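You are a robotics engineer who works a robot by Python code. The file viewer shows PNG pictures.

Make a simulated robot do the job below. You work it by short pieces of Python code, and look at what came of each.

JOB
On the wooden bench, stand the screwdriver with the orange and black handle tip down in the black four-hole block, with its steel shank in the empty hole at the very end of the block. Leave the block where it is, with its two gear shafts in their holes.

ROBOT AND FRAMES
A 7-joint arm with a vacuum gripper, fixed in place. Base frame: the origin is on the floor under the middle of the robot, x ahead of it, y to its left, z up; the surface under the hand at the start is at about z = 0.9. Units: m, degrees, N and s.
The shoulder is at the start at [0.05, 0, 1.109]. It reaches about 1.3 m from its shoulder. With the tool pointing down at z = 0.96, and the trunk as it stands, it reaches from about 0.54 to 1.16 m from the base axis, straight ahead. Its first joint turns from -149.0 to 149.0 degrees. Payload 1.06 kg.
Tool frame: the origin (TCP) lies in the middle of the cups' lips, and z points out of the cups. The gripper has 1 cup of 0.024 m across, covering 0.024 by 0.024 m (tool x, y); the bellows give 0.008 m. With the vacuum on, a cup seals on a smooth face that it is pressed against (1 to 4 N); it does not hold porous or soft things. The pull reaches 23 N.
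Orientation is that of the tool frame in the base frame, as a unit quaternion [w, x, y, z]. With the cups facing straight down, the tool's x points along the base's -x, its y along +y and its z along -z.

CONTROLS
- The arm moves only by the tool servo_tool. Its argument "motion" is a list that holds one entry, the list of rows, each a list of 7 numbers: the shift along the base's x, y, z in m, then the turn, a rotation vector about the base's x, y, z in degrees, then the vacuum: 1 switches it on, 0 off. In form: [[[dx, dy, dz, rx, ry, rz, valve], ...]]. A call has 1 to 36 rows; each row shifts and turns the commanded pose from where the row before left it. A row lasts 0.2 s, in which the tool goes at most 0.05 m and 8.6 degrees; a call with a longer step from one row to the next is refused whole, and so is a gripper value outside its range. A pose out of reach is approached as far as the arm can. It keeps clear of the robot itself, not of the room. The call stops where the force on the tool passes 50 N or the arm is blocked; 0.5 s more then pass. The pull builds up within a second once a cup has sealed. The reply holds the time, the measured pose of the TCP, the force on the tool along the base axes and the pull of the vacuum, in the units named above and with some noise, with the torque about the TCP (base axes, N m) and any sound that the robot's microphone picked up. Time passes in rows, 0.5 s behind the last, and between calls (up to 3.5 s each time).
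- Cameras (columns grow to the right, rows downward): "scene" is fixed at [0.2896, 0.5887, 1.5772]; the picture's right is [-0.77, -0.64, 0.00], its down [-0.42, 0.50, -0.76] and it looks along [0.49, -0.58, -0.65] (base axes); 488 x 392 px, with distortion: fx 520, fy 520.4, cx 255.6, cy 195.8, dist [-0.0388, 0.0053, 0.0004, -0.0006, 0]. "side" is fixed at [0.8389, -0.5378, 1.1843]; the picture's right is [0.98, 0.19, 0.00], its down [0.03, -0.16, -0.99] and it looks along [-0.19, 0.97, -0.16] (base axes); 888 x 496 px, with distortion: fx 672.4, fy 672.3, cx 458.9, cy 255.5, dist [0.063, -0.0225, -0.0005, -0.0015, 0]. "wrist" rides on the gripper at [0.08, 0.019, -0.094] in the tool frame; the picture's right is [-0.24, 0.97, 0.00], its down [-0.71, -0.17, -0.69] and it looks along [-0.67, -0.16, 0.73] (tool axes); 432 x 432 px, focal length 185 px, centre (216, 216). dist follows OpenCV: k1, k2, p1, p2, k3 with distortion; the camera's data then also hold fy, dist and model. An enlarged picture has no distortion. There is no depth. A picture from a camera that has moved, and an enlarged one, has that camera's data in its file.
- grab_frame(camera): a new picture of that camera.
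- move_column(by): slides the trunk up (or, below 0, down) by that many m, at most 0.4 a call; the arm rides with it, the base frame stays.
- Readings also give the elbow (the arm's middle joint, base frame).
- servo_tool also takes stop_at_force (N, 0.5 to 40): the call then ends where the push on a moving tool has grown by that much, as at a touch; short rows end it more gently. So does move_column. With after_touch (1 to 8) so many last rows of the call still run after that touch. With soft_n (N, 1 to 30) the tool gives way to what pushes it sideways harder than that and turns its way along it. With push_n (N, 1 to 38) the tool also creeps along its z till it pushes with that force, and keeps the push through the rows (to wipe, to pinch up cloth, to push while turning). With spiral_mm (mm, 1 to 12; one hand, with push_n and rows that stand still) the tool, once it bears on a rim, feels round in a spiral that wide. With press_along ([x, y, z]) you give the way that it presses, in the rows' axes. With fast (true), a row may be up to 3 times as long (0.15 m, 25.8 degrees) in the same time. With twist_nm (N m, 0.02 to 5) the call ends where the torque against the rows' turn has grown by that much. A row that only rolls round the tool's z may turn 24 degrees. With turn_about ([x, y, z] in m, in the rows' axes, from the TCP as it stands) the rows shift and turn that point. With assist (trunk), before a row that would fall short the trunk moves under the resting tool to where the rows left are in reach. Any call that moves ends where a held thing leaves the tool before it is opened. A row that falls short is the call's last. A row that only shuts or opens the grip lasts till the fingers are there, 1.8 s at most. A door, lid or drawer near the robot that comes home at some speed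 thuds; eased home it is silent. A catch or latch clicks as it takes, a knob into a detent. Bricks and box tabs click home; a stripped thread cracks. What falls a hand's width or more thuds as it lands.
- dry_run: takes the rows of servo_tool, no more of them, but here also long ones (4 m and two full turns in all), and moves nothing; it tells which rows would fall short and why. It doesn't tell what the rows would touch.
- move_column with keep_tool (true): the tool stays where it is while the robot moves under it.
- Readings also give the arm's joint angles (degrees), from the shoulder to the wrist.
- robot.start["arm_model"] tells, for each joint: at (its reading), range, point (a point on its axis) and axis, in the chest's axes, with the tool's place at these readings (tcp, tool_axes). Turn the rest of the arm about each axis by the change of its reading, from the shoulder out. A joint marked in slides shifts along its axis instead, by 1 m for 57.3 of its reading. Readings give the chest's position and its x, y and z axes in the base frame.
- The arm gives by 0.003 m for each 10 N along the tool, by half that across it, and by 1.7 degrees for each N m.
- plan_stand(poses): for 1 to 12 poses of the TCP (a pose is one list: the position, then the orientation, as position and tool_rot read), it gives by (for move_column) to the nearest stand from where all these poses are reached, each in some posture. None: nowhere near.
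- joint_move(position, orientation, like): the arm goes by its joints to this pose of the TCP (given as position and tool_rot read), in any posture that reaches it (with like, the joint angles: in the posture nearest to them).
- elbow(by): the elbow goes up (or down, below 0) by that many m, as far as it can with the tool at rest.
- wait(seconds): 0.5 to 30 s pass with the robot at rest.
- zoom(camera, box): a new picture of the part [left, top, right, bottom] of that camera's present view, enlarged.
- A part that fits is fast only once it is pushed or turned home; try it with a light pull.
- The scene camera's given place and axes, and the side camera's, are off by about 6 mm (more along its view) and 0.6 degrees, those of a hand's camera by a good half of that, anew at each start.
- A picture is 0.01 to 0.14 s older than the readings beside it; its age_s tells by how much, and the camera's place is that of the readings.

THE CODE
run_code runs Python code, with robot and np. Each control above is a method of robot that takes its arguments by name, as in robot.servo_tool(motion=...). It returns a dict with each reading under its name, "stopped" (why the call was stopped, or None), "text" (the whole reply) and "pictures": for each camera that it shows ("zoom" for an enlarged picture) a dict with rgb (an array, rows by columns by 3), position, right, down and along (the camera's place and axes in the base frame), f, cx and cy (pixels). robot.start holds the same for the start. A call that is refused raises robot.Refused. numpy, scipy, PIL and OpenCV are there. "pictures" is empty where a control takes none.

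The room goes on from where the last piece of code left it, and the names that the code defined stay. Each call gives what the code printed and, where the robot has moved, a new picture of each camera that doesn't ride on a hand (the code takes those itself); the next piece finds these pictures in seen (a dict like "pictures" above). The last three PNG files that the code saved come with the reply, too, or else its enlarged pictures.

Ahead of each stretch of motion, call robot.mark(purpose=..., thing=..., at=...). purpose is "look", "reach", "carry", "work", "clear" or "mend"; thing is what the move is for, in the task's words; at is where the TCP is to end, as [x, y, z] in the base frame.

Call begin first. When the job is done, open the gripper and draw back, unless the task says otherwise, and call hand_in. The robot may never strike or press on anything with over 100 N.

Request:
begin()

```text
The code runs in /workdir/runs/start0.
clock: 0.0
position: [0.6663, 0.1255, 1.1379]
tool_rot: [0.0, 0.0, 1.0, 0.0]
ft_force: [0.1, -0.1, 0.1]
torque: [0.01, 0.01, 0.01]
pull: 0.0
joint angles: [-11.5, 109.5, 5.4, 5.4, 0.0, -109.5, 11.5]
elbow: [0.5754, 0.1063, 1.2993]
trunk travel left (down, up): [-0.604, 0.106]
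chest position: [0.0003, -0.0002, 1.1089]
chest axes: [[1.0, 0.0, 0.0], [0.0, 1.0, -0.0001], [0.0, 0.0001, 1.0]]
at 0 s; pictures: scene, side
```

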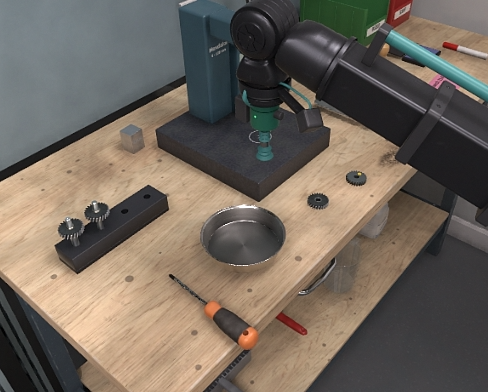

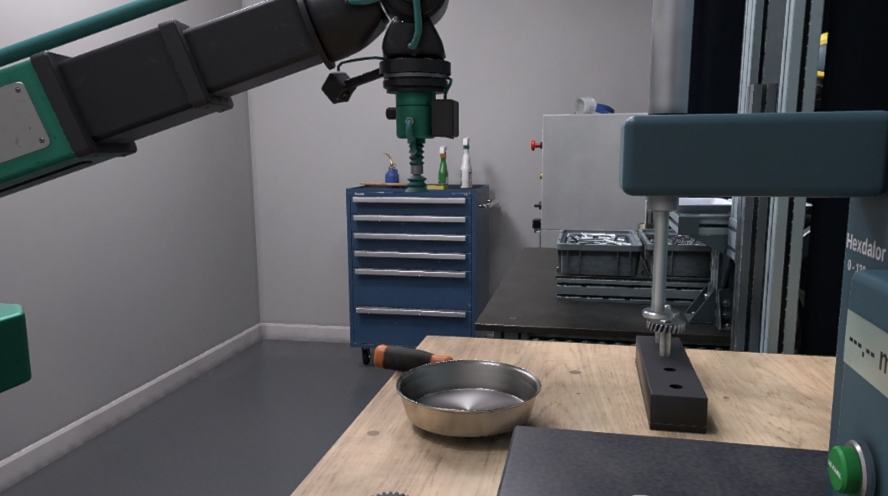

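```python
import json
from PIL import Image
print({k:v for k,v in robot.start.items() if k not in('pictures',)})
for k,p in robot.start['pictures'].items(): print(k,{a:b for a,b in p.items() if a!='rgb'})
def save(p,name): Image.fromarray(np.asarray(p['rgb']).astype(np.uint8)).save(name)
def info(p): print({a:b for a,b in p.items() if a!='rgb'},np.asarray(p['rgb']).shape)
z1=robot.zoom(camera='scene',box=[160,255,270,365])['pictures']['zoom']; info(z1); save(z1,'z1.png')
z2=robot.zoom(camera='scene',box=[45,165,180,285])['pictures']['zoom']; info(z2); save(z2,'z2.png')
w0=robot.grab_frame(camera='wrist')['pictures']['wrist']; info(w0); save(w0,'w0.png')
```

```text
{'stopped': None, 'text': 'clock: 0.0\nposition: [0.6663, 0.1255, 1.1379]\ntool_rot: [0.0, 0.0, 1.0, 0.0]\nft_force: [0.1, -0.1, 0.1]\ntorque: [0.01, 0.01, 0.01]\npull: 0.0\njoint angles: [-11.5, 109.5, 5.4, 5.4, 0.0, -109.5, 11.5]\nelbow: [0.5754, 0.1063, 1.2993]\ntrunk travel left (down, up): [-0.604, 0.106]\nchest position: [0.0003, -0.0002, 1.1089]\nchest axes: [[1.0, 0.0, 0.0], [0.0, 1.0, -0.0001], [0.0, 0.0001, 1.0]]', 'clock': 0.0, 'position': [0.6663, 0.1255, 1.1379], 'tool_rot': [0.0, 0.0, 1.0, 0.0], 'ft_force': [0.1, -0.1, 0.1], 'torque': [0.01, 0.01, 0.01], 'pull': 0.0, 'joint angles': [-11.5, 109.5, 5.4, 5.4, 0.0, -109.5, 11.5], 'elbow': [0.5754, 0.1063, 1.2993], 'trunk travel left (down, up)': [-0.604, 0.106], 'chest position': [0.0003, -0.0002, 1.1089], 'chest axes': [[1.0, 0.0, 0.0], [0.0, 1.0, -0.0001], [0.0, 0.0001, 1.0]], 'arm_model': {'at': [-11.55, 109.46, 5.36, 5.36, 0.0, -109.46, 11.55], 'range': [[-147.0, 147.0], [38.0, 138.0], [0.0, 18.0], [0.0, 18.0], [-164.0, 164.0], [-115.0, 115.0], [-172.0, 172.0]], 'point': [[0.05, -0.0001, -0.1299], [0.05, -0.0001, 0.0001], [0.4691, 0.0855, 0.1512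], [0.574, 0.107, 0.189], [0.574, 0.107, 0.189], [0.6664, 0.1259, 0.2223], [0.6664, 0.1259, 0.1573]], 'axis': [[0.0, 0.0001, -1.0], [0.2002, -0.9798, -0.0001], [0.9238, 0.1887, 0.3331], [0.9238, 0.1887, 0.3331], [0.9238, 0.1887, 0.3331], [0.2002, -0.9798, 0.0], [0.0, 0.0, -1.0]], 'slides': [False, False, True, True, False, False, False], 'tcp': [0.6664, 0.1259, 0.0293], 'tool_axes': [[-1.0, 0.0, 0.0], [0.0, 1.0, 0.0], [0.0, 0.0, -1.0]]}}
scene {'position': array([0.2896, 0.5887, 1.5772]), 'right': array([-0.7661, -0.6428,  0.    ]), 'down': array([-0.4208,  0.5015, -0.756 ]), 'along': array([ 0.4859, -0.5791, -0.6546]), 'f': 520.0, 'cx': 255.6, 'cy': 195.8, 'fy': 520.4, 'dist': array([-0.0388,  0.0053,  0.0004, -0.0006,  0.    ]), 'model': 'radial', 'age_s': 0.092}
wrist {'position': array([0.5869, 0.1456, 1.2317]), 'right': array([ 2.352e-01,  9.719e-01, -7.000e-04]), 'down': array([ 0.708 , -0.1708,  0.6853]), 'along': array([ 0.6659, -0.1617, -0.7283]), 'f': 185.3, 'cx': 216.0, 'cy': 216.0, 'age_s': 0.031}
side {'position': array([ 0.8389, -0.5378,  1.1843]), 'right': array([0.9816, 0.1908, 0.    ]), 'down': array([ 0.0302, -0.1552, -0.9874]), 'along': array([-0.1884,  0.9693, -0.1582]), 'f': 672.4, 'cx': 458.9, 'cy': 255.5, 'fy': 672.3, 'dist': array([ 0.063 , -0.0225, -0.0005, -0.0015,  0.    ]), 'model': 'radial', 'age_s': 0.09}
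{'position': array([0.2896, 0.5887, 1.5772]), 'right': array([-0.7661, -0.6428,  0.    ]), 'down': array([-0.4208,  0.5015, -0.756 ]), 'along': array([ 0.4859, -0.5791, -0.6546]), 'f': 1840.4, 'cx': 388.1, 'cy': -209.7, 'age_s': 0.092} (392, 488, 3)
{'position': array([0.2896, 0.5887, 1.5772]), 'right': array([-0.7661, -0.6428,  0.    ]), 'down': array([-0.4208,  0.5015, -0.756 ]), 'along': array([ 0.4859, -0.5791, -0.6546]), 'f': 1688.2, 'cx': 710.8, 'cy': 100.5, 'age_s': 0.092} (392, 488, 3)
{'position': array([0.5869, 0.1456, 1.2317]), 'right': array([ 2.352e-01,  9.719e-01, -7.000e-04]), 'down': array([ 0.708 , -0.1708,  0.6853]), 'along': array([ 0.6659, -0.1617, -0.7283]), 'f': 185.3, 'cx': 216.0, 'cy': 216.0, 'age_s': 0.031} (432, 432, 3)
at 0 s; pictures: z1.png, z2.png, w0.png
```

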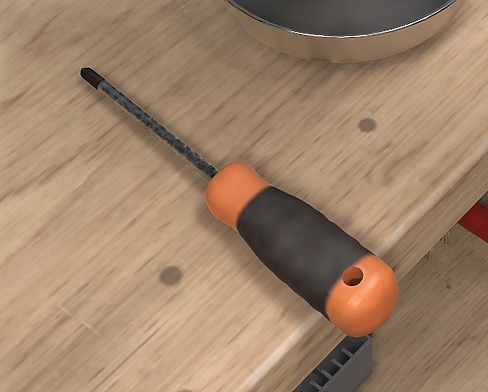

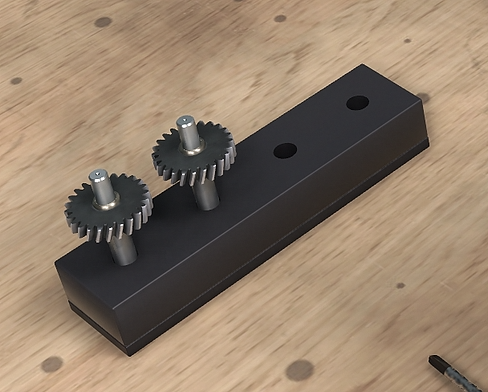

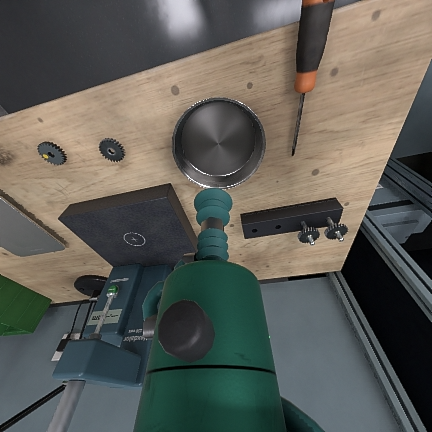

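```python
z3=robot.zoom(camera='side',box=[360,320,500,400])['pictures']['zoom']; info(z3); save(z3,'z3.png')
z4=robot.zoom(camera='side',box=[570,300,790,440])['pictures']['zoom']; info(z4); save(z4,'z4.png')
z5=robot.zoom(camera='wrist',box=[230,0,390,160])['pictures']['zoom']; info(z5); save(z5,'z5.png')
```

```text
{'position': array([ 0.8389, -0.5378,  1.1843]), 'right': array([0.9816, 0.1908, 0.    ]), 'down': array([ 0.0302, -0.1552, -0.9874]), 'along': array([-0.1884,  0.9693, -0.1582]), 'f': 4199.6, 'cx': 623.5, 'cy': -402.1, 'age_s': 0.09} (498, 888, 3)
{'position': array([ 0.8389, -0.5378,  1.1843]), 'right': array([0.9816, 0.1908, 0.    ]), 'down': array([ 0.0302, -0.1552, -0.9874]), 'along': array([-0.1884,  0.9693, -0.1582]), 'f': 2401.9, 'cx': -338.2, 'cy': -157.5, 'age_s': 0.09} (498, 888, 3)
{'position': array([0.5869, 0.1456, 1.2317]), 'right': array([ 2.352e-01,  9.719e-01, -7.000e-04]), 'down': array([ 0.708 , -0.1708,  0.6853]), 'along': array([ 0.6659, -0.1617, -0.7283]), 'f': 500.2, 'cx': -37.8, 'cy': 583.2, 'age_s': 0.031} (432, 432, 3)
at 0 s; pictures: z3.png, z4.png, z5.png
```

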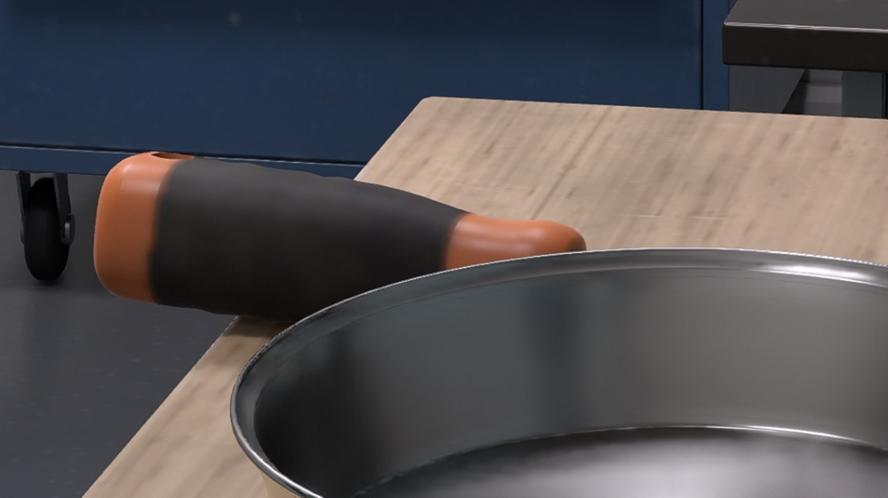

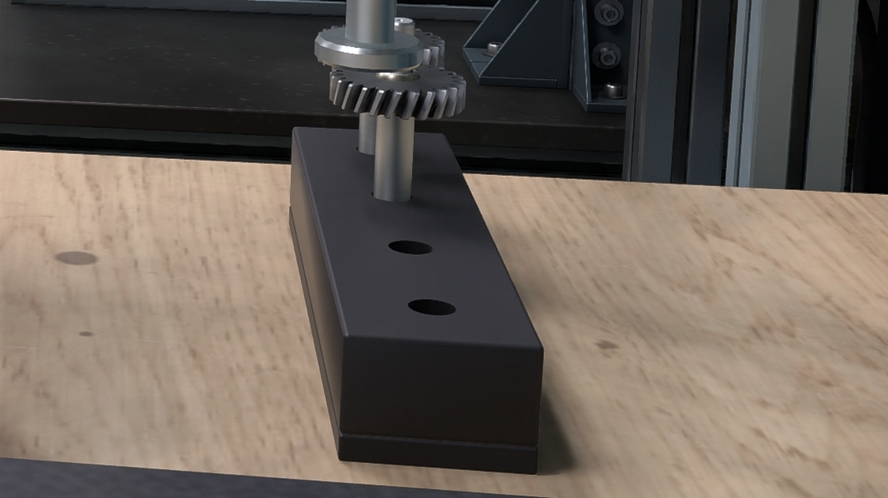

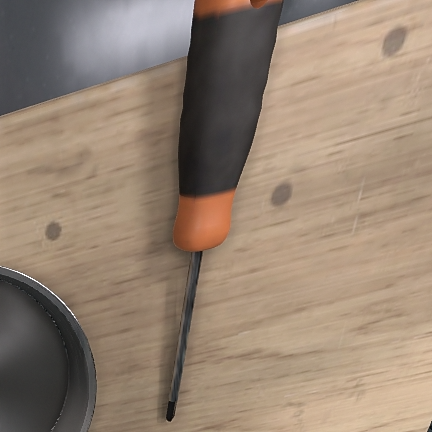

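```python
z6=robot.zoom(camera='wrist',box=[235,165,355,285])['pictures']['zoom']; info(z6); save(z6,'z6.png')
z7=robot.zoom(camera='scene',box=[192,292,272,357])['pictures']['zoom']; info(z7); 
Image.fromarray(z7['rgb']).resize((976,784),Image.LANCZOS).save('z7.png')
z8=robot.zoom(camera='scene',box=[100,170,180,235])['pictures']['zoom']; info(z8); 
Image.fromarray(z8['rgb']).resize((976,784),Image.LANCZOS).save('z8.png')
```

```text
{'position': array([0.5869, 0.1456, 1.2317]), 'right': array([ 2.352e-01,  9.719e-01, -7.000e-04]), 'down': array([ 0.708 , -0.1708,  0.6853]), 'along': array([ 0.6659, -0.1617, -0.7283]), 'f': 666.9, 'cx': -68.4, 'cy': 183.6, 'age_s': 0.031} (432, 432, 3)
{'position': array([0.2896, 0.5887, 1.5772]), 'right': array([-0.7661, -0.6428,  0.    ]), 'down': array([-0.4208,  0.5015, -0.756 ]), 'along': array([ 0.4859, -0.5791, -0.6546]), 'f': 3112.2, 'cx': 385.6, 'cy': -576.1, 'age_s': 0.092} (392, 488, 3)
{'position': array([0.2896, 0.5887, 1.5772]), 'right': array([-0.7661, -0.6428,  0.    ]), 'down': array([-0.4208,  0.5015, -0.756 ]), 'along': array([ 0.4859, -0.5791, -0.6546]), 'f': 3128.6, 'cx': 940.7, 'cy': 155.5, 'age_s': 0.092} (392, 488, 3)
at 0 s; pictures: z6.png, z7.png, z8.png
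```

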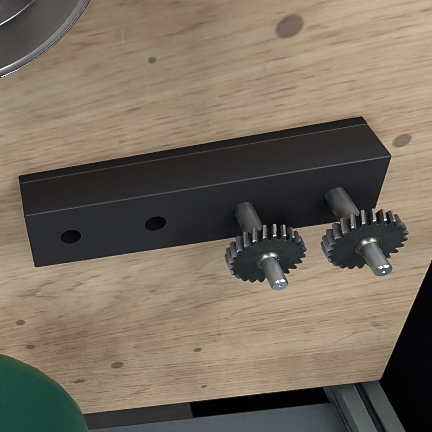

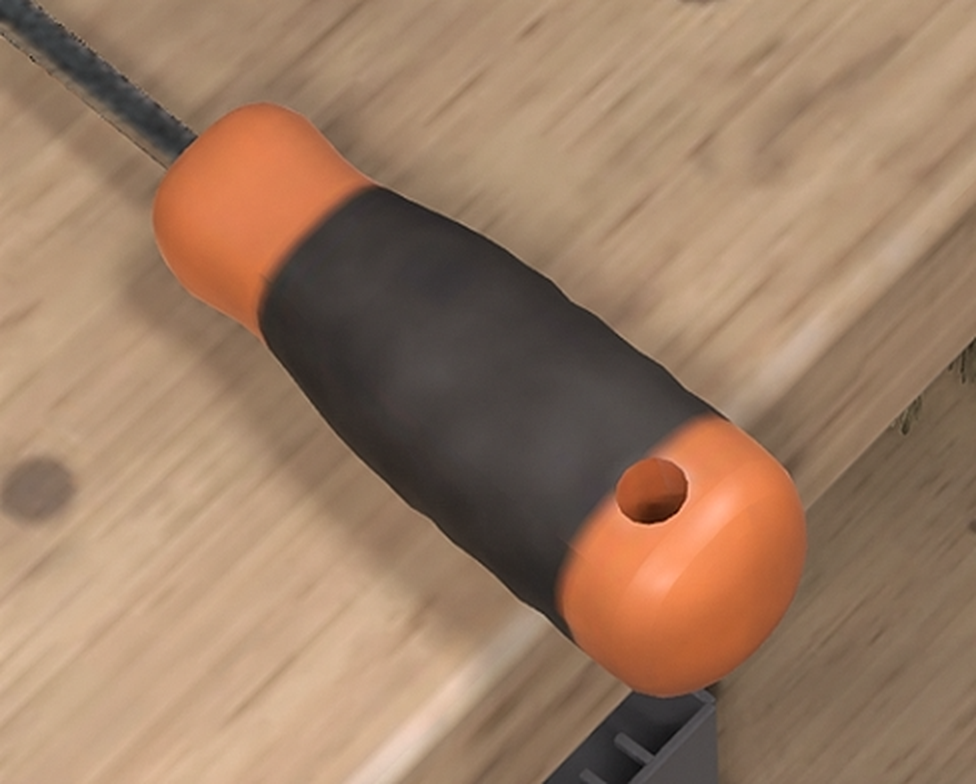

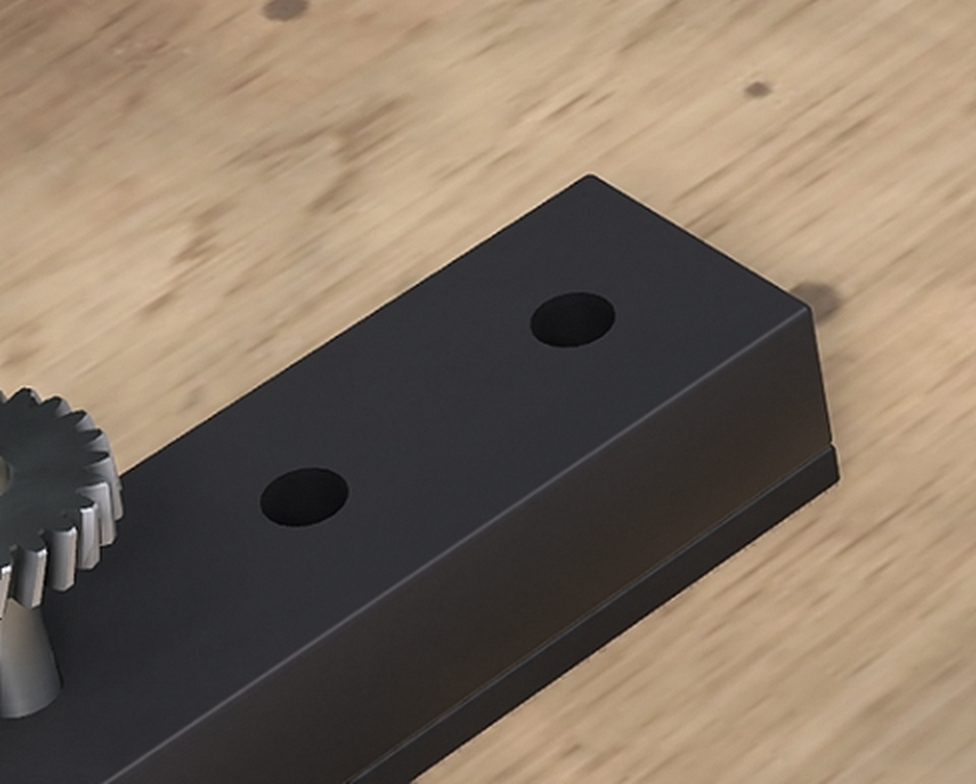

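```python
import cv2
from scipy.spatial.transform import Rotation as Rot
from scipy.optimize import least_squares
np.set_printoptions(precision=4,suppress=True)
def nrm(p,u,v):
    if 'dist' in p:
        K=np.array([[p['f'],0,p['cx']],[0,p['fy'],p['cy']],[0,0,1]])
        return cv2.undistortPoints(np.array([[[u,v]]],float),K,np.array(p['dist']))[0,0]
    return np.array([(u-p['cx'])/p['f'],(v-p['cy'])/p['f']])
def ray(p,u,v):
    x,y=nrm(p,u,v); d=x*np.array(p['right'])+y*np.array(p['down'])+np.array(p['along'])
    return np.array(p['position']),d/np.linalg.norm(d)
def tri(obs,rayf=None):
    rayf=rayf or ray
    A=np.zeros((3,3));b=np.zeros(3);rs=[rayf(*o) for o in obs]
    for o,d in rs:
        M=np.eye(3)-np.outer(d,d);A+=M;b+=M@o
    X=np.linalg.solve(A,b)
    return X,[round(float(np.linalg.norm(np.cross(X-o,d)))*1000,1) for o,d in rs]
def onz(p,u,v,z,rayf=None):
    o,d=(rayf or ray)(p,u,v);return o+d*(z-o[2])/d[2]
F={
'hole1':[(z8,286,159.7),(z4,432,307),(z6,70.7,236.5)],
'hole2':[(z8,152,248.3),(z4,410,247),(z6,155.3,223.7)],
'c_top_near':[(z8,404,154),(z4,345,337),(z6,24.5,215)],
'c_top_far':[(z8,295.5,87),(z4,543,348),(z6,34.5,267)],
'c_bot_near':[(z8,420,241),(z4,338,460),(z6,19,176)],
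'c2_top_near':[(z2,112,309),(z4,293,127),(z6,391,155)],
'c2_bot_near':[(z2,129,357),(z6,362,116)],
'tip':[(z1,82.5,71),(z5,169.5,421)],
'shank0':[(z1,213,174),(z5,195,251)],
'knot1':[(z1,170.5,276),(z5,281,194)],
'knot2':[(z1,367,125),(z5,53.5,231)],
'knot3':[(z2,299.5,370),(z6,289,26.5),(z4,76,258)],
'knot4':[(z2,400.5,285.5),(z6,152,60),(z4,86,334)],
'knot5':[(z2,52,364.5),(z6,402,141)],
'hang':[(z7,325.5,245),(z3,173,156)],
}
for k,o in F.items(): print(k,*tri(o))
z9=robot.zoom(camera='side',box=[340,110,490,200])['pictures']['zoom']; info(z9); save(z9,'z9.png')
z10=robot.zoom(camera='scene',box=[225,105,305,170])['pictures']['zoom']; info(z10); 
Image.fromarray(z10['rgb']).resize((976,784),Image.LANCZOS).save('z10.png')
z11=robot.zoom(camera='side',box=[230,0,590,200])['pictures']['zoom']; info(z11); save(z11,'z11.png')
```

```text
hole1 [0.9255 0.1562 0.938 ] [5.1, 6.5, 2.2]
hole2 [0.9251 0.2099 0.9385] [5.3, 6.4, 2.2]
c_top_near [0.8994 0.13   0.9371] [4.6, 6.1, 2.1]
c_top_far [0.9519 0.1293 0.9372] [5.4, 6.7, 2.0]
c_bot_near [0.8988 0.1299 0.9007] [5.1, 6.3, 1.9]
c2_top_near [0.8978 0.3433 0.9388] [4.9, 6.4, 2.8]
c2_bot_near [0.8903 0.3426 0.9052] [1.2, 1.2]
tip [0.7664 0.2456 0.9101] [0.9, 0.9]
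shank0 [0.6694 0.2533 0.9188] [1.9, 1.9]
knot1 [0.6551 0.2977 0.9067] [0.1, 0.1]
knot2 [0.6434 0.1821 0.907 ] [0.1, 0.1]
knot3 [0.8215 0.2923 0.9017] [4.4, 3.0, 6.1]
knot4 [0.8265 0.2182 0.901 ] [4.5, 2.8, 6.1]
knot5 [0.9171 0.371  0.9051] [1.6, 1.6]
hang [0.5862 0.2622 0.9338] [3.0, 3.0]
{'position': array([ 0.8389, -0.5378,  1.1843]), 'right': array([0.9816, 0.1908, 0.    ]), 'down': array([ 0.0302, -0.1552, -0.9874]), 'along': array([-0.1884,  0.9693, -0.1582]), 'f': 3733.8, 'cx': 686.7, 'cy': 805.3, 'age_s': 0.09} (498, 888, 3)
{'position': array([0.2896, 0.5887, 1.5772]), 'right': array([-0.7661, -0.6428,  0.    ]), 'down': array([-0.4208,  0.5015, -0.756 ]), 'along': array([ 0.4859, -0.5791, -0.6546]), 'f': 3128.6, 'cx': 187.2, 'cy': 546.7, 'age_s': 0.092} (392, 488, 3)
{'position': array([ 0.8389, -0.5378,  1.1843]), 'right': array([0.9816, 0.1908, 0.    ]), 'down': array([ 0.0302, -0.1552, -0.9874]), 'along': array([-0.1884,  0.9693, -0.1582]), 'f': 1669.2, 'cx': 563.0, 'cy': 631.5, 'age_s': 0.09} (498, 888, 3)
at 0 s; pictures: z9.png, z10.png, z11.png
```

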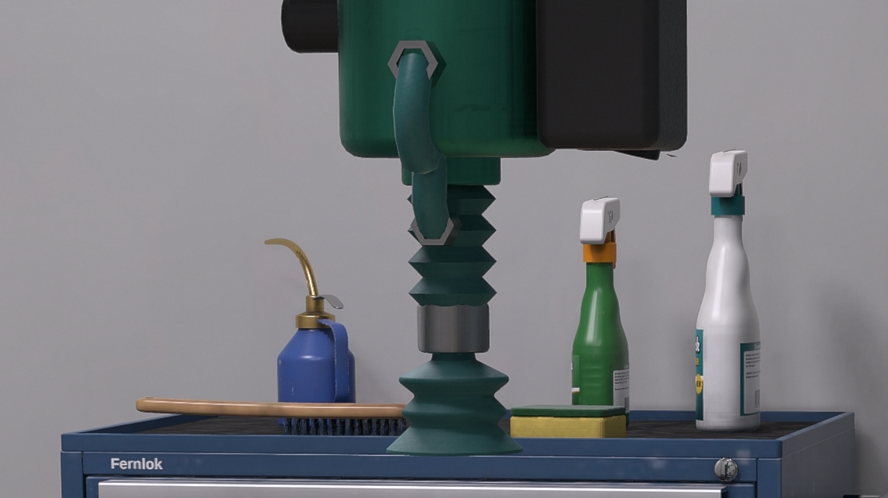

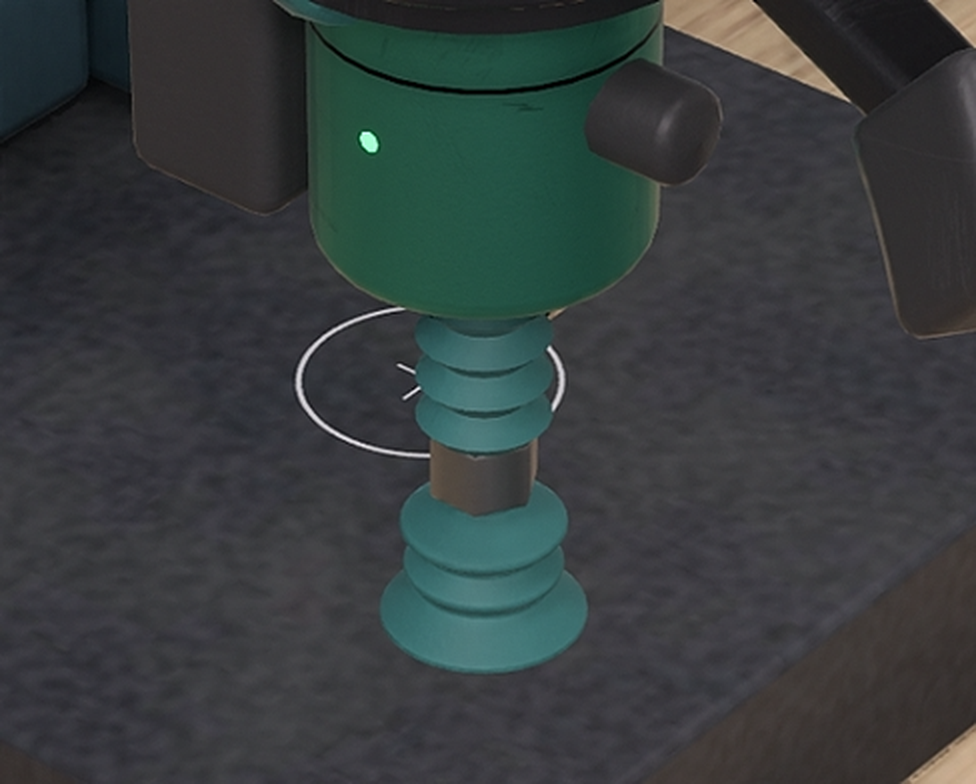

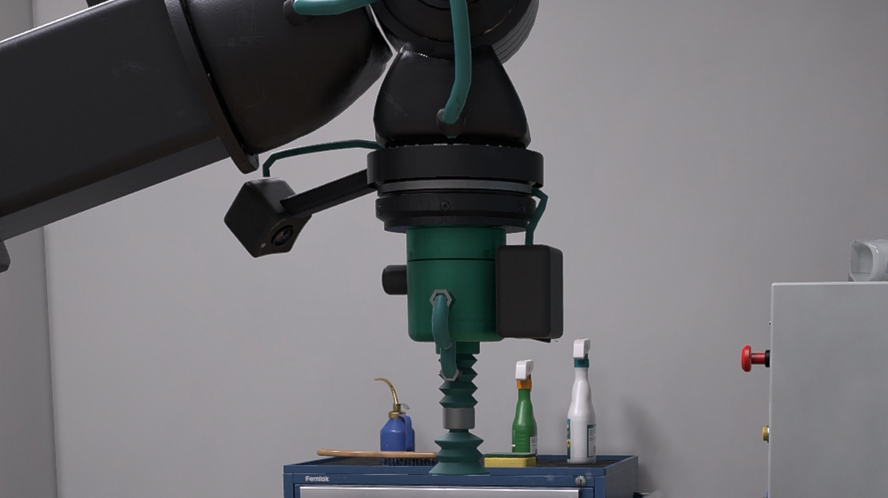

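```python
def zoom(cam,box,name=None,s=2):
    p=robot.zoom(camera=cam,box=box)['pictures']['zoom']
    if name:
        im=Image.fromarray(p['rgb']); im.resize((int(im.width*s),int(im.height*s)),Image.LANCZOS).save(name)
    return p
z12=zoom('wrist',[177,170,249,242],'z12.png')
z13=zoom('wrist',[30,115,210,295],'z13.png')
z14=zoom('scene',[225,105,385,233],'z14.png')
for p in (z12,z13,z14): print(p['f'],p['cx'],p['cy'])
```

```text
1111.5 234.0 276.0
444.6 446.4 242.4
1580.3 93.0 277.5
at 0 s; pictures: z12.png, z13.png, z14.png
```

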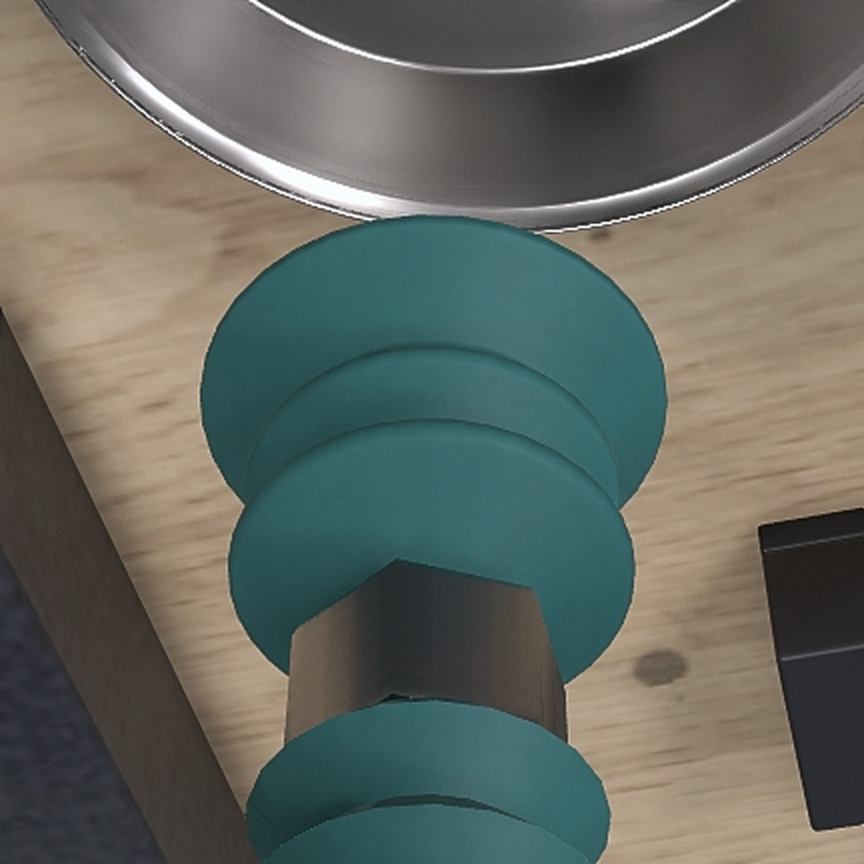

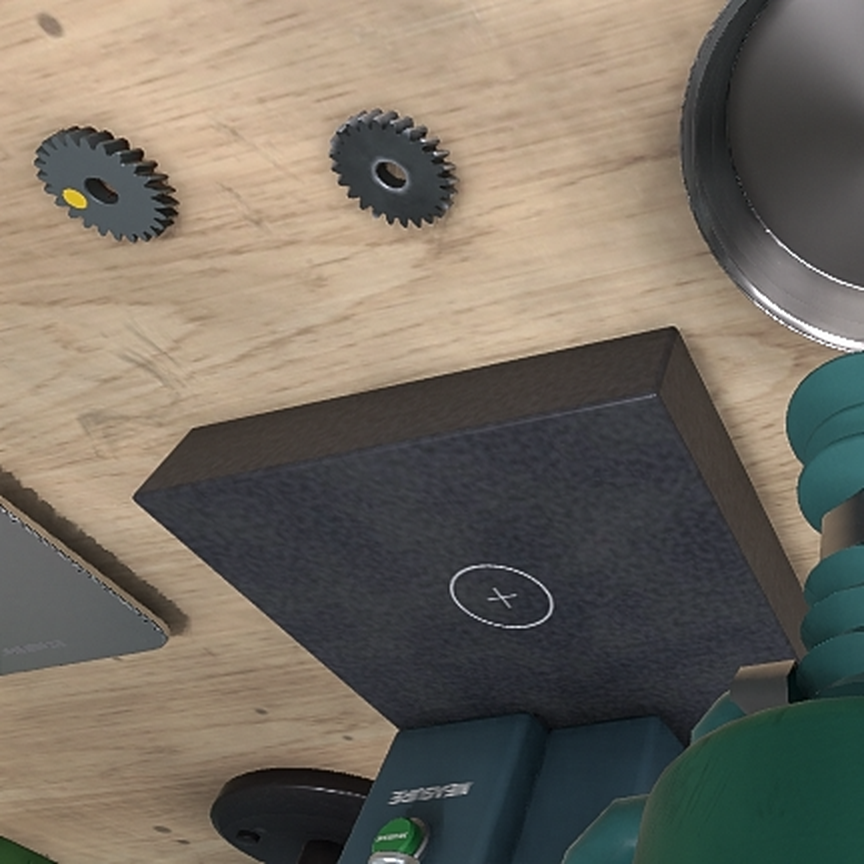

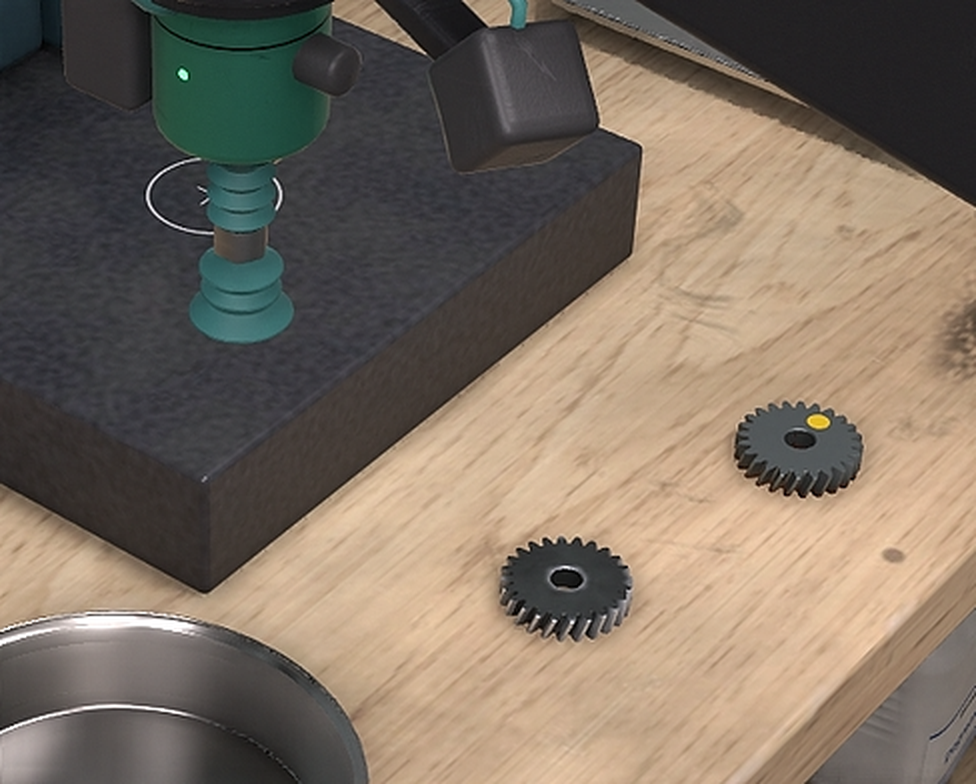

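```python
P0=np.array(robot.start['position']); 
def q2R(q): return Rot.from_quat([q[1],q[2],q[3],q[0]]).as_matrix()
R0=q2R(robot.start['tool_rot'])
def camname(p):
    pos=np.array(p['position'])
    if np.linalg.norm(pos-[0.2896,0.5887,1.5772])<1e-3: return 'scene'
    if np.linalg.norm(pos-[0.8389,-0.5378,1.1843])<1e-3: return 'side'
    return 'wrist'
COR={k:np.zeros(6) for k in('scene','side','wrist')}
def campose(p,cor=None):
    c=(cor or COR)[camname(p)]
    R=np.array([p['right'],p['down'],p['along']]).T
    return np.array(p['position'])+R@c[:3], R@Rot.from_rotvec(c[3:]).as_matrix()
def proj(p,X,cor=None):
    o,R=campose(p,cor); Y=(np.asarray(X)-o)@R
    return np.stack([p['f']*Y[...,0]/Y[...,2]+p['cx'],p['f']*Y[...,1]/Y[...,2]+p['cy']],-1)
def rayc(p,u,v):
    o,R=campose(p); x,y=nrm(p,u,v); d=R@[x,y,1]; return o,d/np.linalg.norm(d)
F.update({
'gearA':[(z13,195.5,87.5),(z14,283,289)],
'gearB':[(z13,50.5,95),(z14,400,219.3)],
'yellow':[(z13,37.3,99.5),(z14,409.5,210.8)],
'knot6':[(z13,25,12.3),(z14,447,277.7)],
'g_top1':[(z13,328.5,197),(z14,102.5,239.5)],
'g_top2':[(z13,66.5,248),(z14,320.5,73)],
'g_bot1':[(z13,338,163),(z14,103.5,297)],
'cross':[(z13,251,298.7),(z10,215,190.5)],
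})
table=['knot1','knot2','knot3','knot4','knot5','knot6','c_bot_near','c2_bot_near','g_bot1']
names=[k for k in F if k not in('shank0',)]
X0=np.array([tri(F[k])[0] for k in names])
th=np.linspace(0,2*np.pi,180)
def cupext(p,P,R,r,cor,dz=0.0):
    C=P+(R@np.array([r*np.cos(th),r*np.sin(th),dz+0*th])).T
    uv=proj(p,C,cor); return uv[:,0].min(),uv[:,0].max(),uv[:,1].min(),uv[:,1].max()
cupobs=[(z12,P0,R0,(100.3,333.5,107.3,None)),(z10,P0,R0,(190,294,None,336.3)),(z9,P0,R0,(386.5,523.5,None,456))]
def res(x):
    cor={'scene':x[0:6],'side':x[6:12],'wrist':x[12:18]}; zt,zb,rc=x[18:21]; X=x[21:].reshape(-1,3)
    r=[]
    for k,s in(('scene',1),('side',1),('wrist',0.55)):
        r+=list(cor[k][:3]/(np.array([.004,.004,.007])*s))+list(cor[k][3:]/(np.radians(.4)*s))
    for k,Xi in zip(names,X):
        sg=0.7 if k.startswith(('hole','knot','gear','yell','cross')) else 2.0
        for p,u,v in F[k]: r+=list((proj(p,Xi,cor)-[u,v])/sg)
        if k in table: r.append((Xi[2]-zt)/(0.0002 if 'knot' in k else 0.001))
        if k.startswith('hole') or k in('c_top_near','c_top_far','c2_top_near'): r.append((Xi[2]-zb)/0.0005)
    for p,P,R,e in cupobs:
        for a,b in zip(cupext(p,P,R,rc,cor),e):
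            if b is not None: r.append((a-b)/2.0)
    r.append((rc-0.012)/0.001)
    return np.array(r)
sol=least_squares(res,np.r_[np.zeros(18),0.9,0.937,0.012,X0.ravel()],x_scale=0.001)
x=sol.x; COR={'scene':x[0:6],'side':x[6:12],'wrist':x[12:18]}
sd=np.sqrt(np.diag(np.linalg.inv(sol.jac.T@sol.jac)))
print(sol.cost,len(sol.fun)-len(x),x[18:21],sd[18:21])
for k in COR: print(k,COR[k][:3]*1000,np.degrees(COR[k][3:]))
PT=dict(zip(names,x[21:].reshape(-1,3)))
for k,s in zip(names,sd[21:].reshape(-1,3)): print(k,PT[k],s*1000,[ (proj(p,PT[k])-[u,v]).round(1).tolist() for p,u,v in F[k]])
for p,P,R,e in cupobs: print(np.array(cupext(p,P,R,x[20],COR)),e)
```

```text
8.745585151666056 59 [0.9012 0.9384 0.0124] [0.0018 0.0016 0.0002]
scene [ 0.0296  1.5082 -7.2801] [ 0.1978 -0.3185  0.3376]
side [-2.7658  0.9715  5.5263] [-0.095   0.1299  0.3401]
wrist [0.6269 2.7832 5.9626] [-0.1392  0.1962 -0.0234]
hole1 [0.9276 0.1579 0.9387] [1.9471 0.9273 1.5895] [[-0.2, 0.1], [-0.1, 0.2], [-0.2, 0.2]]
hole2 [0.9274 0.2115 0.9387] [1.9737 1.0653 1.6021] [[-0.0, 0.0], [0.1, 0.1], [-0.0, -0.3]]
c_top_near [0.9013 0.1317 0.9381] [1.8061 1.0082 1.6114] [[0.6, -0.1], [0.3, -1.3], [0.1, 0.3]]
c_top_far [0.9537 0.1313 0.9382] [2.1601 1.1038 1.6398] [[-0.2, -0.9], [-0.5, -0.1], [0.3, 0.4]]
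c_bot_near [0.9007 0.1316 0.9014] [1.8355 1.0353 1.8462] [[-0.4, -0.3], [-0.0, 0.1], [-0.3, -0.9]]
c2_top_near [0.901  0.3451 0.9383] [2.0035 1.8511 1.6608] [[0.8, -0.1], [0.2, -0.2], [0.7, 0.4]]
c2_bot_near [0.9012 0.3454 0.9012] [2.2602 1.8893 1.9912] [[0.0, -0.0], [0.1, 0.0]]
tip [0.7752 0.2467 0.9057] [1.7822 1.3547 2.6447] [[-0.4, -0.3], [-0.3, -0.7]]
knot1 [0.6627 0.2994 0.9012] [0.8709 1.3593 1.7888] [[0.4, 0.2], [0.3, 0.4]]
knot2 [0.6509 0.1822 0.9013] [0.7742 0.7542 1.7913] [[0.0, 0.4], [-0.2, 0.2]]
knot3 [0.8246 0.2937 0.9012] [1.4273 1.3741 1.7974] [[0.3, 0.1], [0.2, 0.0], [0.2, 0.0]]
knot4 [0.8292 0.2194 0.9012] [1.3753 0.9884 1.7804] [[-0.1, -0.1], [-0.0, 0.1], [-0.1, -0.1]]
knot5 [0.9283 0.3742 0.9012] [2.1682 1.9489 1.8023] [[-0.1, -0.4], [0.1, -0.4]]
hang [0.5874 0.265  0.9328] [0.9374 1.2471 1.5767] [[0.1, 0.0], [0.1, -0.0]]
gearA [ 0.6889 -0.0688  0.9107] [1.383  2.4213 2.9083] [[0.1, 0.0], [0.1, -0.0]]
gearB [ 0.6685 -0.1773  0.9115] [1.486  3.6091 3.1464] [[-0.1, 0.0], [-0.1, 0.1]]
yellow [ 0.6696 -0.1918  0.9095] [1.519  3.7746 3.1898] [[0.1, -0.0], [0.0, -0.1]]
knot6 [ 0.618  -0.1558  0.9012] [1.1713 2.3055 1.7986] [[-0.1, 0.1], [-0.0, 0.1]]
g_top1 [0.7772 0.0069 0.954 ] [4.2769 4.2697 5.7452] [[-0.2, -0.4], [-0.3, -0.2]]
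g_top2 [ 0.7783 -0.2391  0.9515] [11.728  21.899  16.0088] [[-0.3, 0.5], [-0.1, 0.5]]
g_bot1 [0.7801 0.003  0.9013] [1.8244 1.8361 2.0402] [[-0.8, -0.1], [-0.6, 0.3]]
cross [ 0.8778 -0.1193  0.9509] [4.3731 4.7146 4.3658] [[0.0, -0.2], [-0.0, -0.1]]
[100.2474 333.3152 107.1121 287.3477] (100.3, 333.5, 107.3, None)
[189.4634 293.3482 274.3793 336.0242] (190, 294, None, 336.3)
[386.4945 523.3745 446.8493 455.9222] (386.5, 523.5, None, 456)
at 0 s; pictures: none, as the robot has not moved
```

```python
z15=zoom('wrist',[265,0,365,100],'z15.png')
print(tri(F['shank0'],rayc))
# bench edge
for p,u,v in[(z3,238,316),(z3,85,495),(z3,360,172),(z5,0,116),(z5,185,58),(z5,285,24)]: print('edge',onz(p,u,v,0.901,rayc))
# rectified views about a provisional axis
A=np.array([0.5864,0.2645,0.9200]); T=PT['tip']; ax=(T-A)/np.linalg.norm(T-A)
def rect(p,A,ax,s0=-0.025,s1=0.2,w=0.025,k=6000):
    o,_=campose(p); n=np.cross(ax,A-o); n/=np.linalg.norm(n)
    S,W=np.meshgrid(np.arange(s0,s1,1/k),np.arange(-w,w,1/k))
    uv=proj(p,A+S[...,None]*ax+W[...,None]*n).astype(np.float32)
    im=cv2.remap(np.ascontiguousarray(p['rgb']),uv[...,0]-.5,uv[...,1]-.5,cv2.INTER_CUBIC)
    return im,n
ims=[]
for p in(z1,z5,z3):
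    im,n=rect(p,A,ax); print(n)
    im=im.copy(); im[150,::4]=(0,255,0)
    for s in np.arange(-0.02,0.2,0.01): im[::6,int(round((s+0.025)*6000))]=(0,255,255)
    ims.append(im)
Image.fromarray(np.vstack(ims)).save('rect.png')
```

```text
(array([0.6772, 0.2543, 0.9137]), [2.2, 2.2])
edge [0.6018 0.2605 0.901 ]
edge [0.6018 0.1604 0.901 ]
edge [0.6016 0.3617 0.901 ]
edge [0.5993 0.1624 0.901 ]
edge [0.5998 0.2475 0.901 ]
edge [0.5993 0.2896 0.901 ]
[ 0.0529  0.9033 -0.4258]
[0.1145 0.9272 0.3565]
[0.1029 0.3397 0.9349]
at 0 s; pictures: z15.png, rect.png
```

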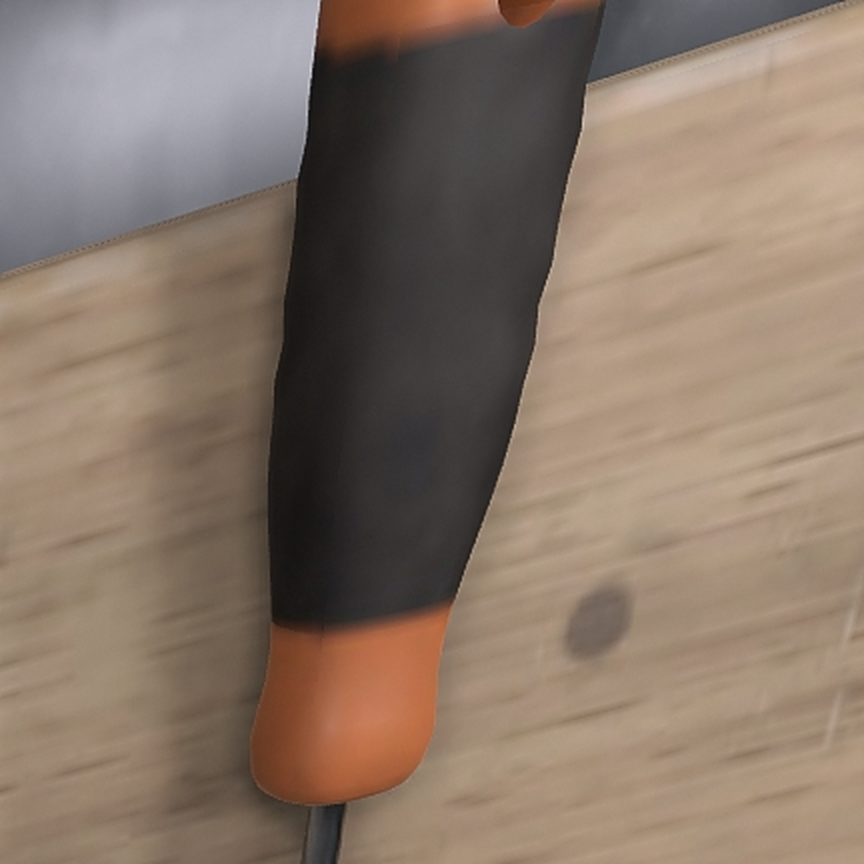

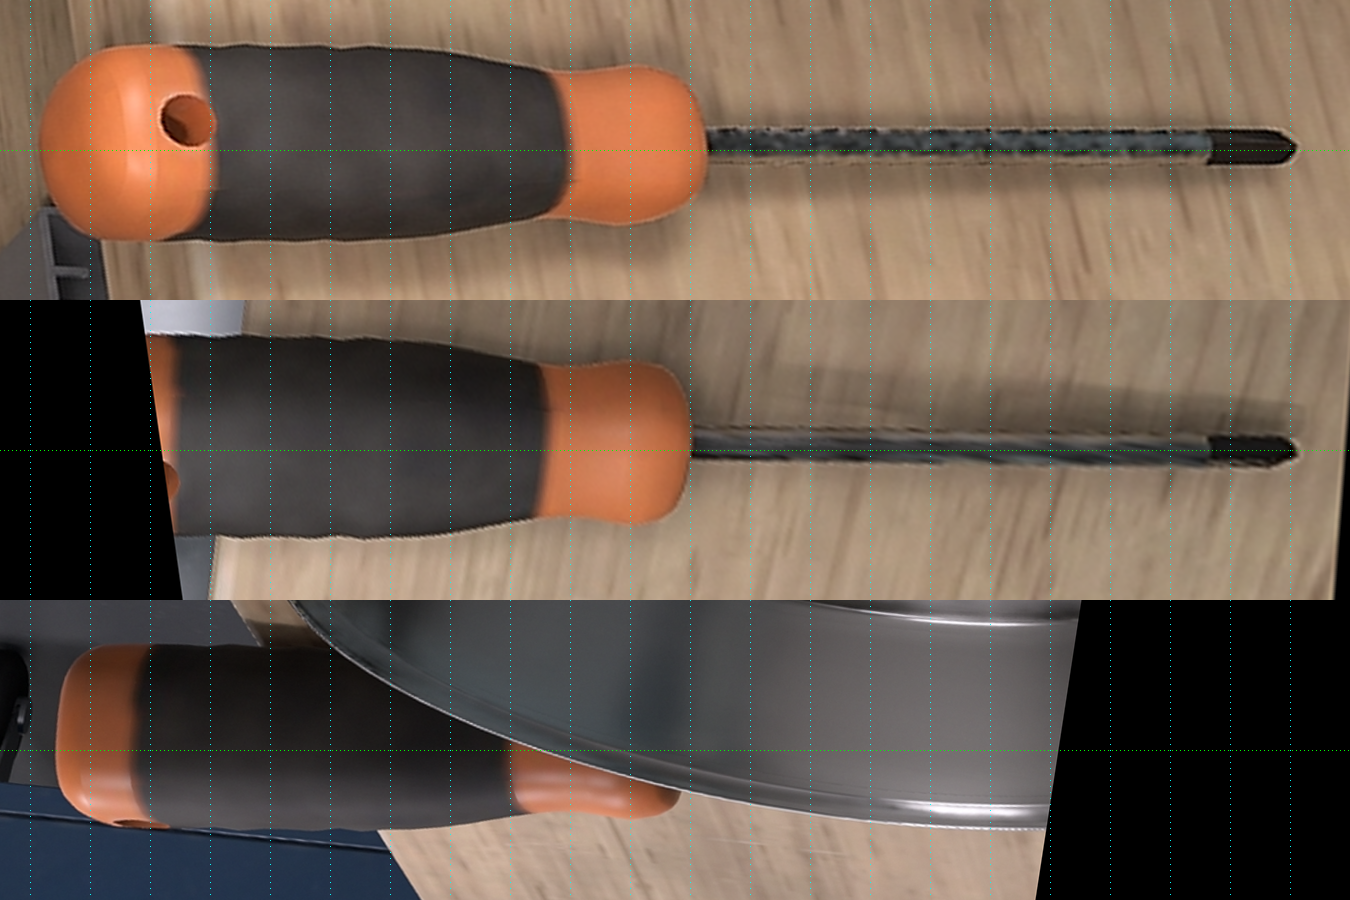

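```python
Rz=lambda a:Rot.from_euler('z',a,degrees=True).as_matrix()
C=A+0.038*ax+np.array([-0.0002,-0.0018,-0.0013])
d=(PT['tip']-C); L=np.linalg.norm(d); d/=L
zt=np.array([0,0,-1.0]); zt-=d*(zt@d); zt/=np.linalg.norm(zt)
def toolR(d,z,roll=30):
    x=-d; y=np.cross(z,x); return np.array([x,y,z]).T@Rz(roll)
Rg=toolR(d,zt); G=C-0.0152*zt
print(C,d,L,G,Rg.T@d)
def rows_from(poses,P,R,valve):
    out=[]
    for p,r in poses:
        out.append([*map(float,p-P),*map(float,np.degrees(Rot.from_matrix(r@R.T).as_rotvec())),valve]);P,R=p,r
    return out
def slerp(Ra,Rb,t): return Rot.from_rotvec(Rot.from_matrix(Rb@Ra.T).as_rotvec()*t).as_matrix()@Ra
def bez(ps,t):
    ps=[np.array(p,float) for p in ps]
    while len(ps)>1: ps=[a*(1-t)+b*t for a,b in zip(ps,ps[1:])]
    return ps[0]
ss=lambda t:(lambda u:u*u*(3-2*u))(np.clip(t,0,1))
Pre=G-0.018*zt
N=10
reach=[(bez([P0,Pre-0.11*zt,Pre],ss(i/N)),slerp(R0,Rg,ss(i/(N-1)))) for i in range(1,N+1)]
rows=rows_from(reach,P0,R0,0); print(np.array(rows))
print(robot.dry_run(motion=[rows])['text'])
H=PT['hole1']; psi=np.radians(-45); zf=np.array([np.cos(psi),np.sin(psi),0])
Rf=toolR(np.array([0,0,-1.0]),zf); tip_t=Rg.T@(PT['tip']-G)
Pf=H+[0,0,0.015]-Rf@tip_t; print(tip_t,Pf)
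M=14
carry=[(bez([G,G+[0,0,0.17],Pf+[-0.08,0.02,0.06],Pf],ss(i/M)),slerp(Rg,Rf,ss((i-1)/(M-1)))) for i in range(1,M+1)]
for p,r in carry: print(p,p+r@tip_t,p-0.193*r[:,2])
print(robot.dry_run(motion=[rows_from(reach+[(G,Rg)]+carry+[(Pf-[0,0,0.05],Rf),(Pf-[0,0,0.05]-0.08*zf,Rf)],P0,R0,0)])['text'])
```

```text
[0.6239 0.2591 0.9158] [ 0.9944 -0.0818 -0.0668] 0.15209480362977837 [0.6249 0.2591 0.931 ] [-0.866  0.5   -0.   ]
[[-0.0018  0.0073 -0.0045 -0.0292  0.1301 -1.1896  0.    ]
 [-0.0047  0.0189 -0.0123 -0.0782  0.3486 -3.1881  0.    ]
 [-0.0064  0.025  -0.0188 -0.1133  0.5047 -4.6156  0.    ]
 [-0.007   0.0259 -0.0239 -0.1343  0.5984 -5.4721  0.    ]
 [-0.0065  0.0226 -0.0273 -0.1413  0.6296 -5.7576  0.    ]
 [-0.0054  0.0169 -0.0286 -0.1343  0.5984 -5.4721  0.    ]
 [-0.004   0.0104 -0.0275 -0.1133  0.5047 -4.6156  0.    ]
 [-0.0026  0.0049 -0.0235 -0.0782  0.3486 -3.1881  0.    ]
 [-0.0014  0.0014 -0.0164 -0.0292  0.1301 -1.1896  0.    ]
 [-0.0004  0.0001 -0.0061  0.      0.      0.      0.    ]]
every row is in reach
[-0.1317  0.076   0.0152] [0.9168 0.1686 1.1058]
[0.6251 0.259  0.9384] [0.7753 0.2467 0.9131] [0.6379 0.258  1.1309]
[0.6268 0.2584 0.9583] [0.777  0.2501 0.9313] [0.6421 0.2633 1.1506]
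[0.6332 0.2563 0.9868] [0.7826 0.2587 0.9545] [0.6544 0.2779 1.1774]
[0.6472 0.2517 1.0196] [0.7932 0.2694 0.9778] [0.6743 0.2992 1.2046]
[0.6704 0.2441 1.0524] [0.8085 0.2784 0.9966] [0.6994 0.3239 1.2257]
[0.7024 0.2337 1.0816] [0.8271 0.2822 1.0077] [0.7259 0.3476 1.2357]
[0.7409 0.2213 1.1046] [0.847  0.2782 1.0105] [0.7495 0.3655 1.2326]
[0.782  0.2083 1.1198] [0.8664 0.2654 1.0059] [0.7674 0.374  1.2177]
[0.8217 0.196  1.1269] [0.884  0.2452 0.9963] [0.7784 0.3714 1.1948]
[0.8564 0.1855 1.1269] [0.8992 0.2209 0.9845] [0.7834 0.3592 1.1687]
[0.8835 0.1776 1.1218] [0.9114 0.1966 0.9727] [0.7842 0.3416 1.1439]
[0.9024 0.1724 1.1146] [0.9203 0.1763 0.9628] [0.7828 0.3236 1.1237]
[0.9132 0.1695 1.1083] [0.9257 0.1627 0.9561] [0.7811 0.3102 1.1105]
[0.9168 0.1686 1.1058] [0.9276 0.1579 0.9537] [0.7803 0.3051 1.1058]
would fall short: row 16, 17, 18, 19, 20, 21, 22, 23, 24, 25, 26, 27 (row 16: joint 6 at its end (1 is at the shoulder); short by 0.011 m and 4.0 degrees; another posture of the arm reaches the last pose; with assist the robot looks for a place from which the rows are in reach)
at 0 s; pictures: scene, side
```

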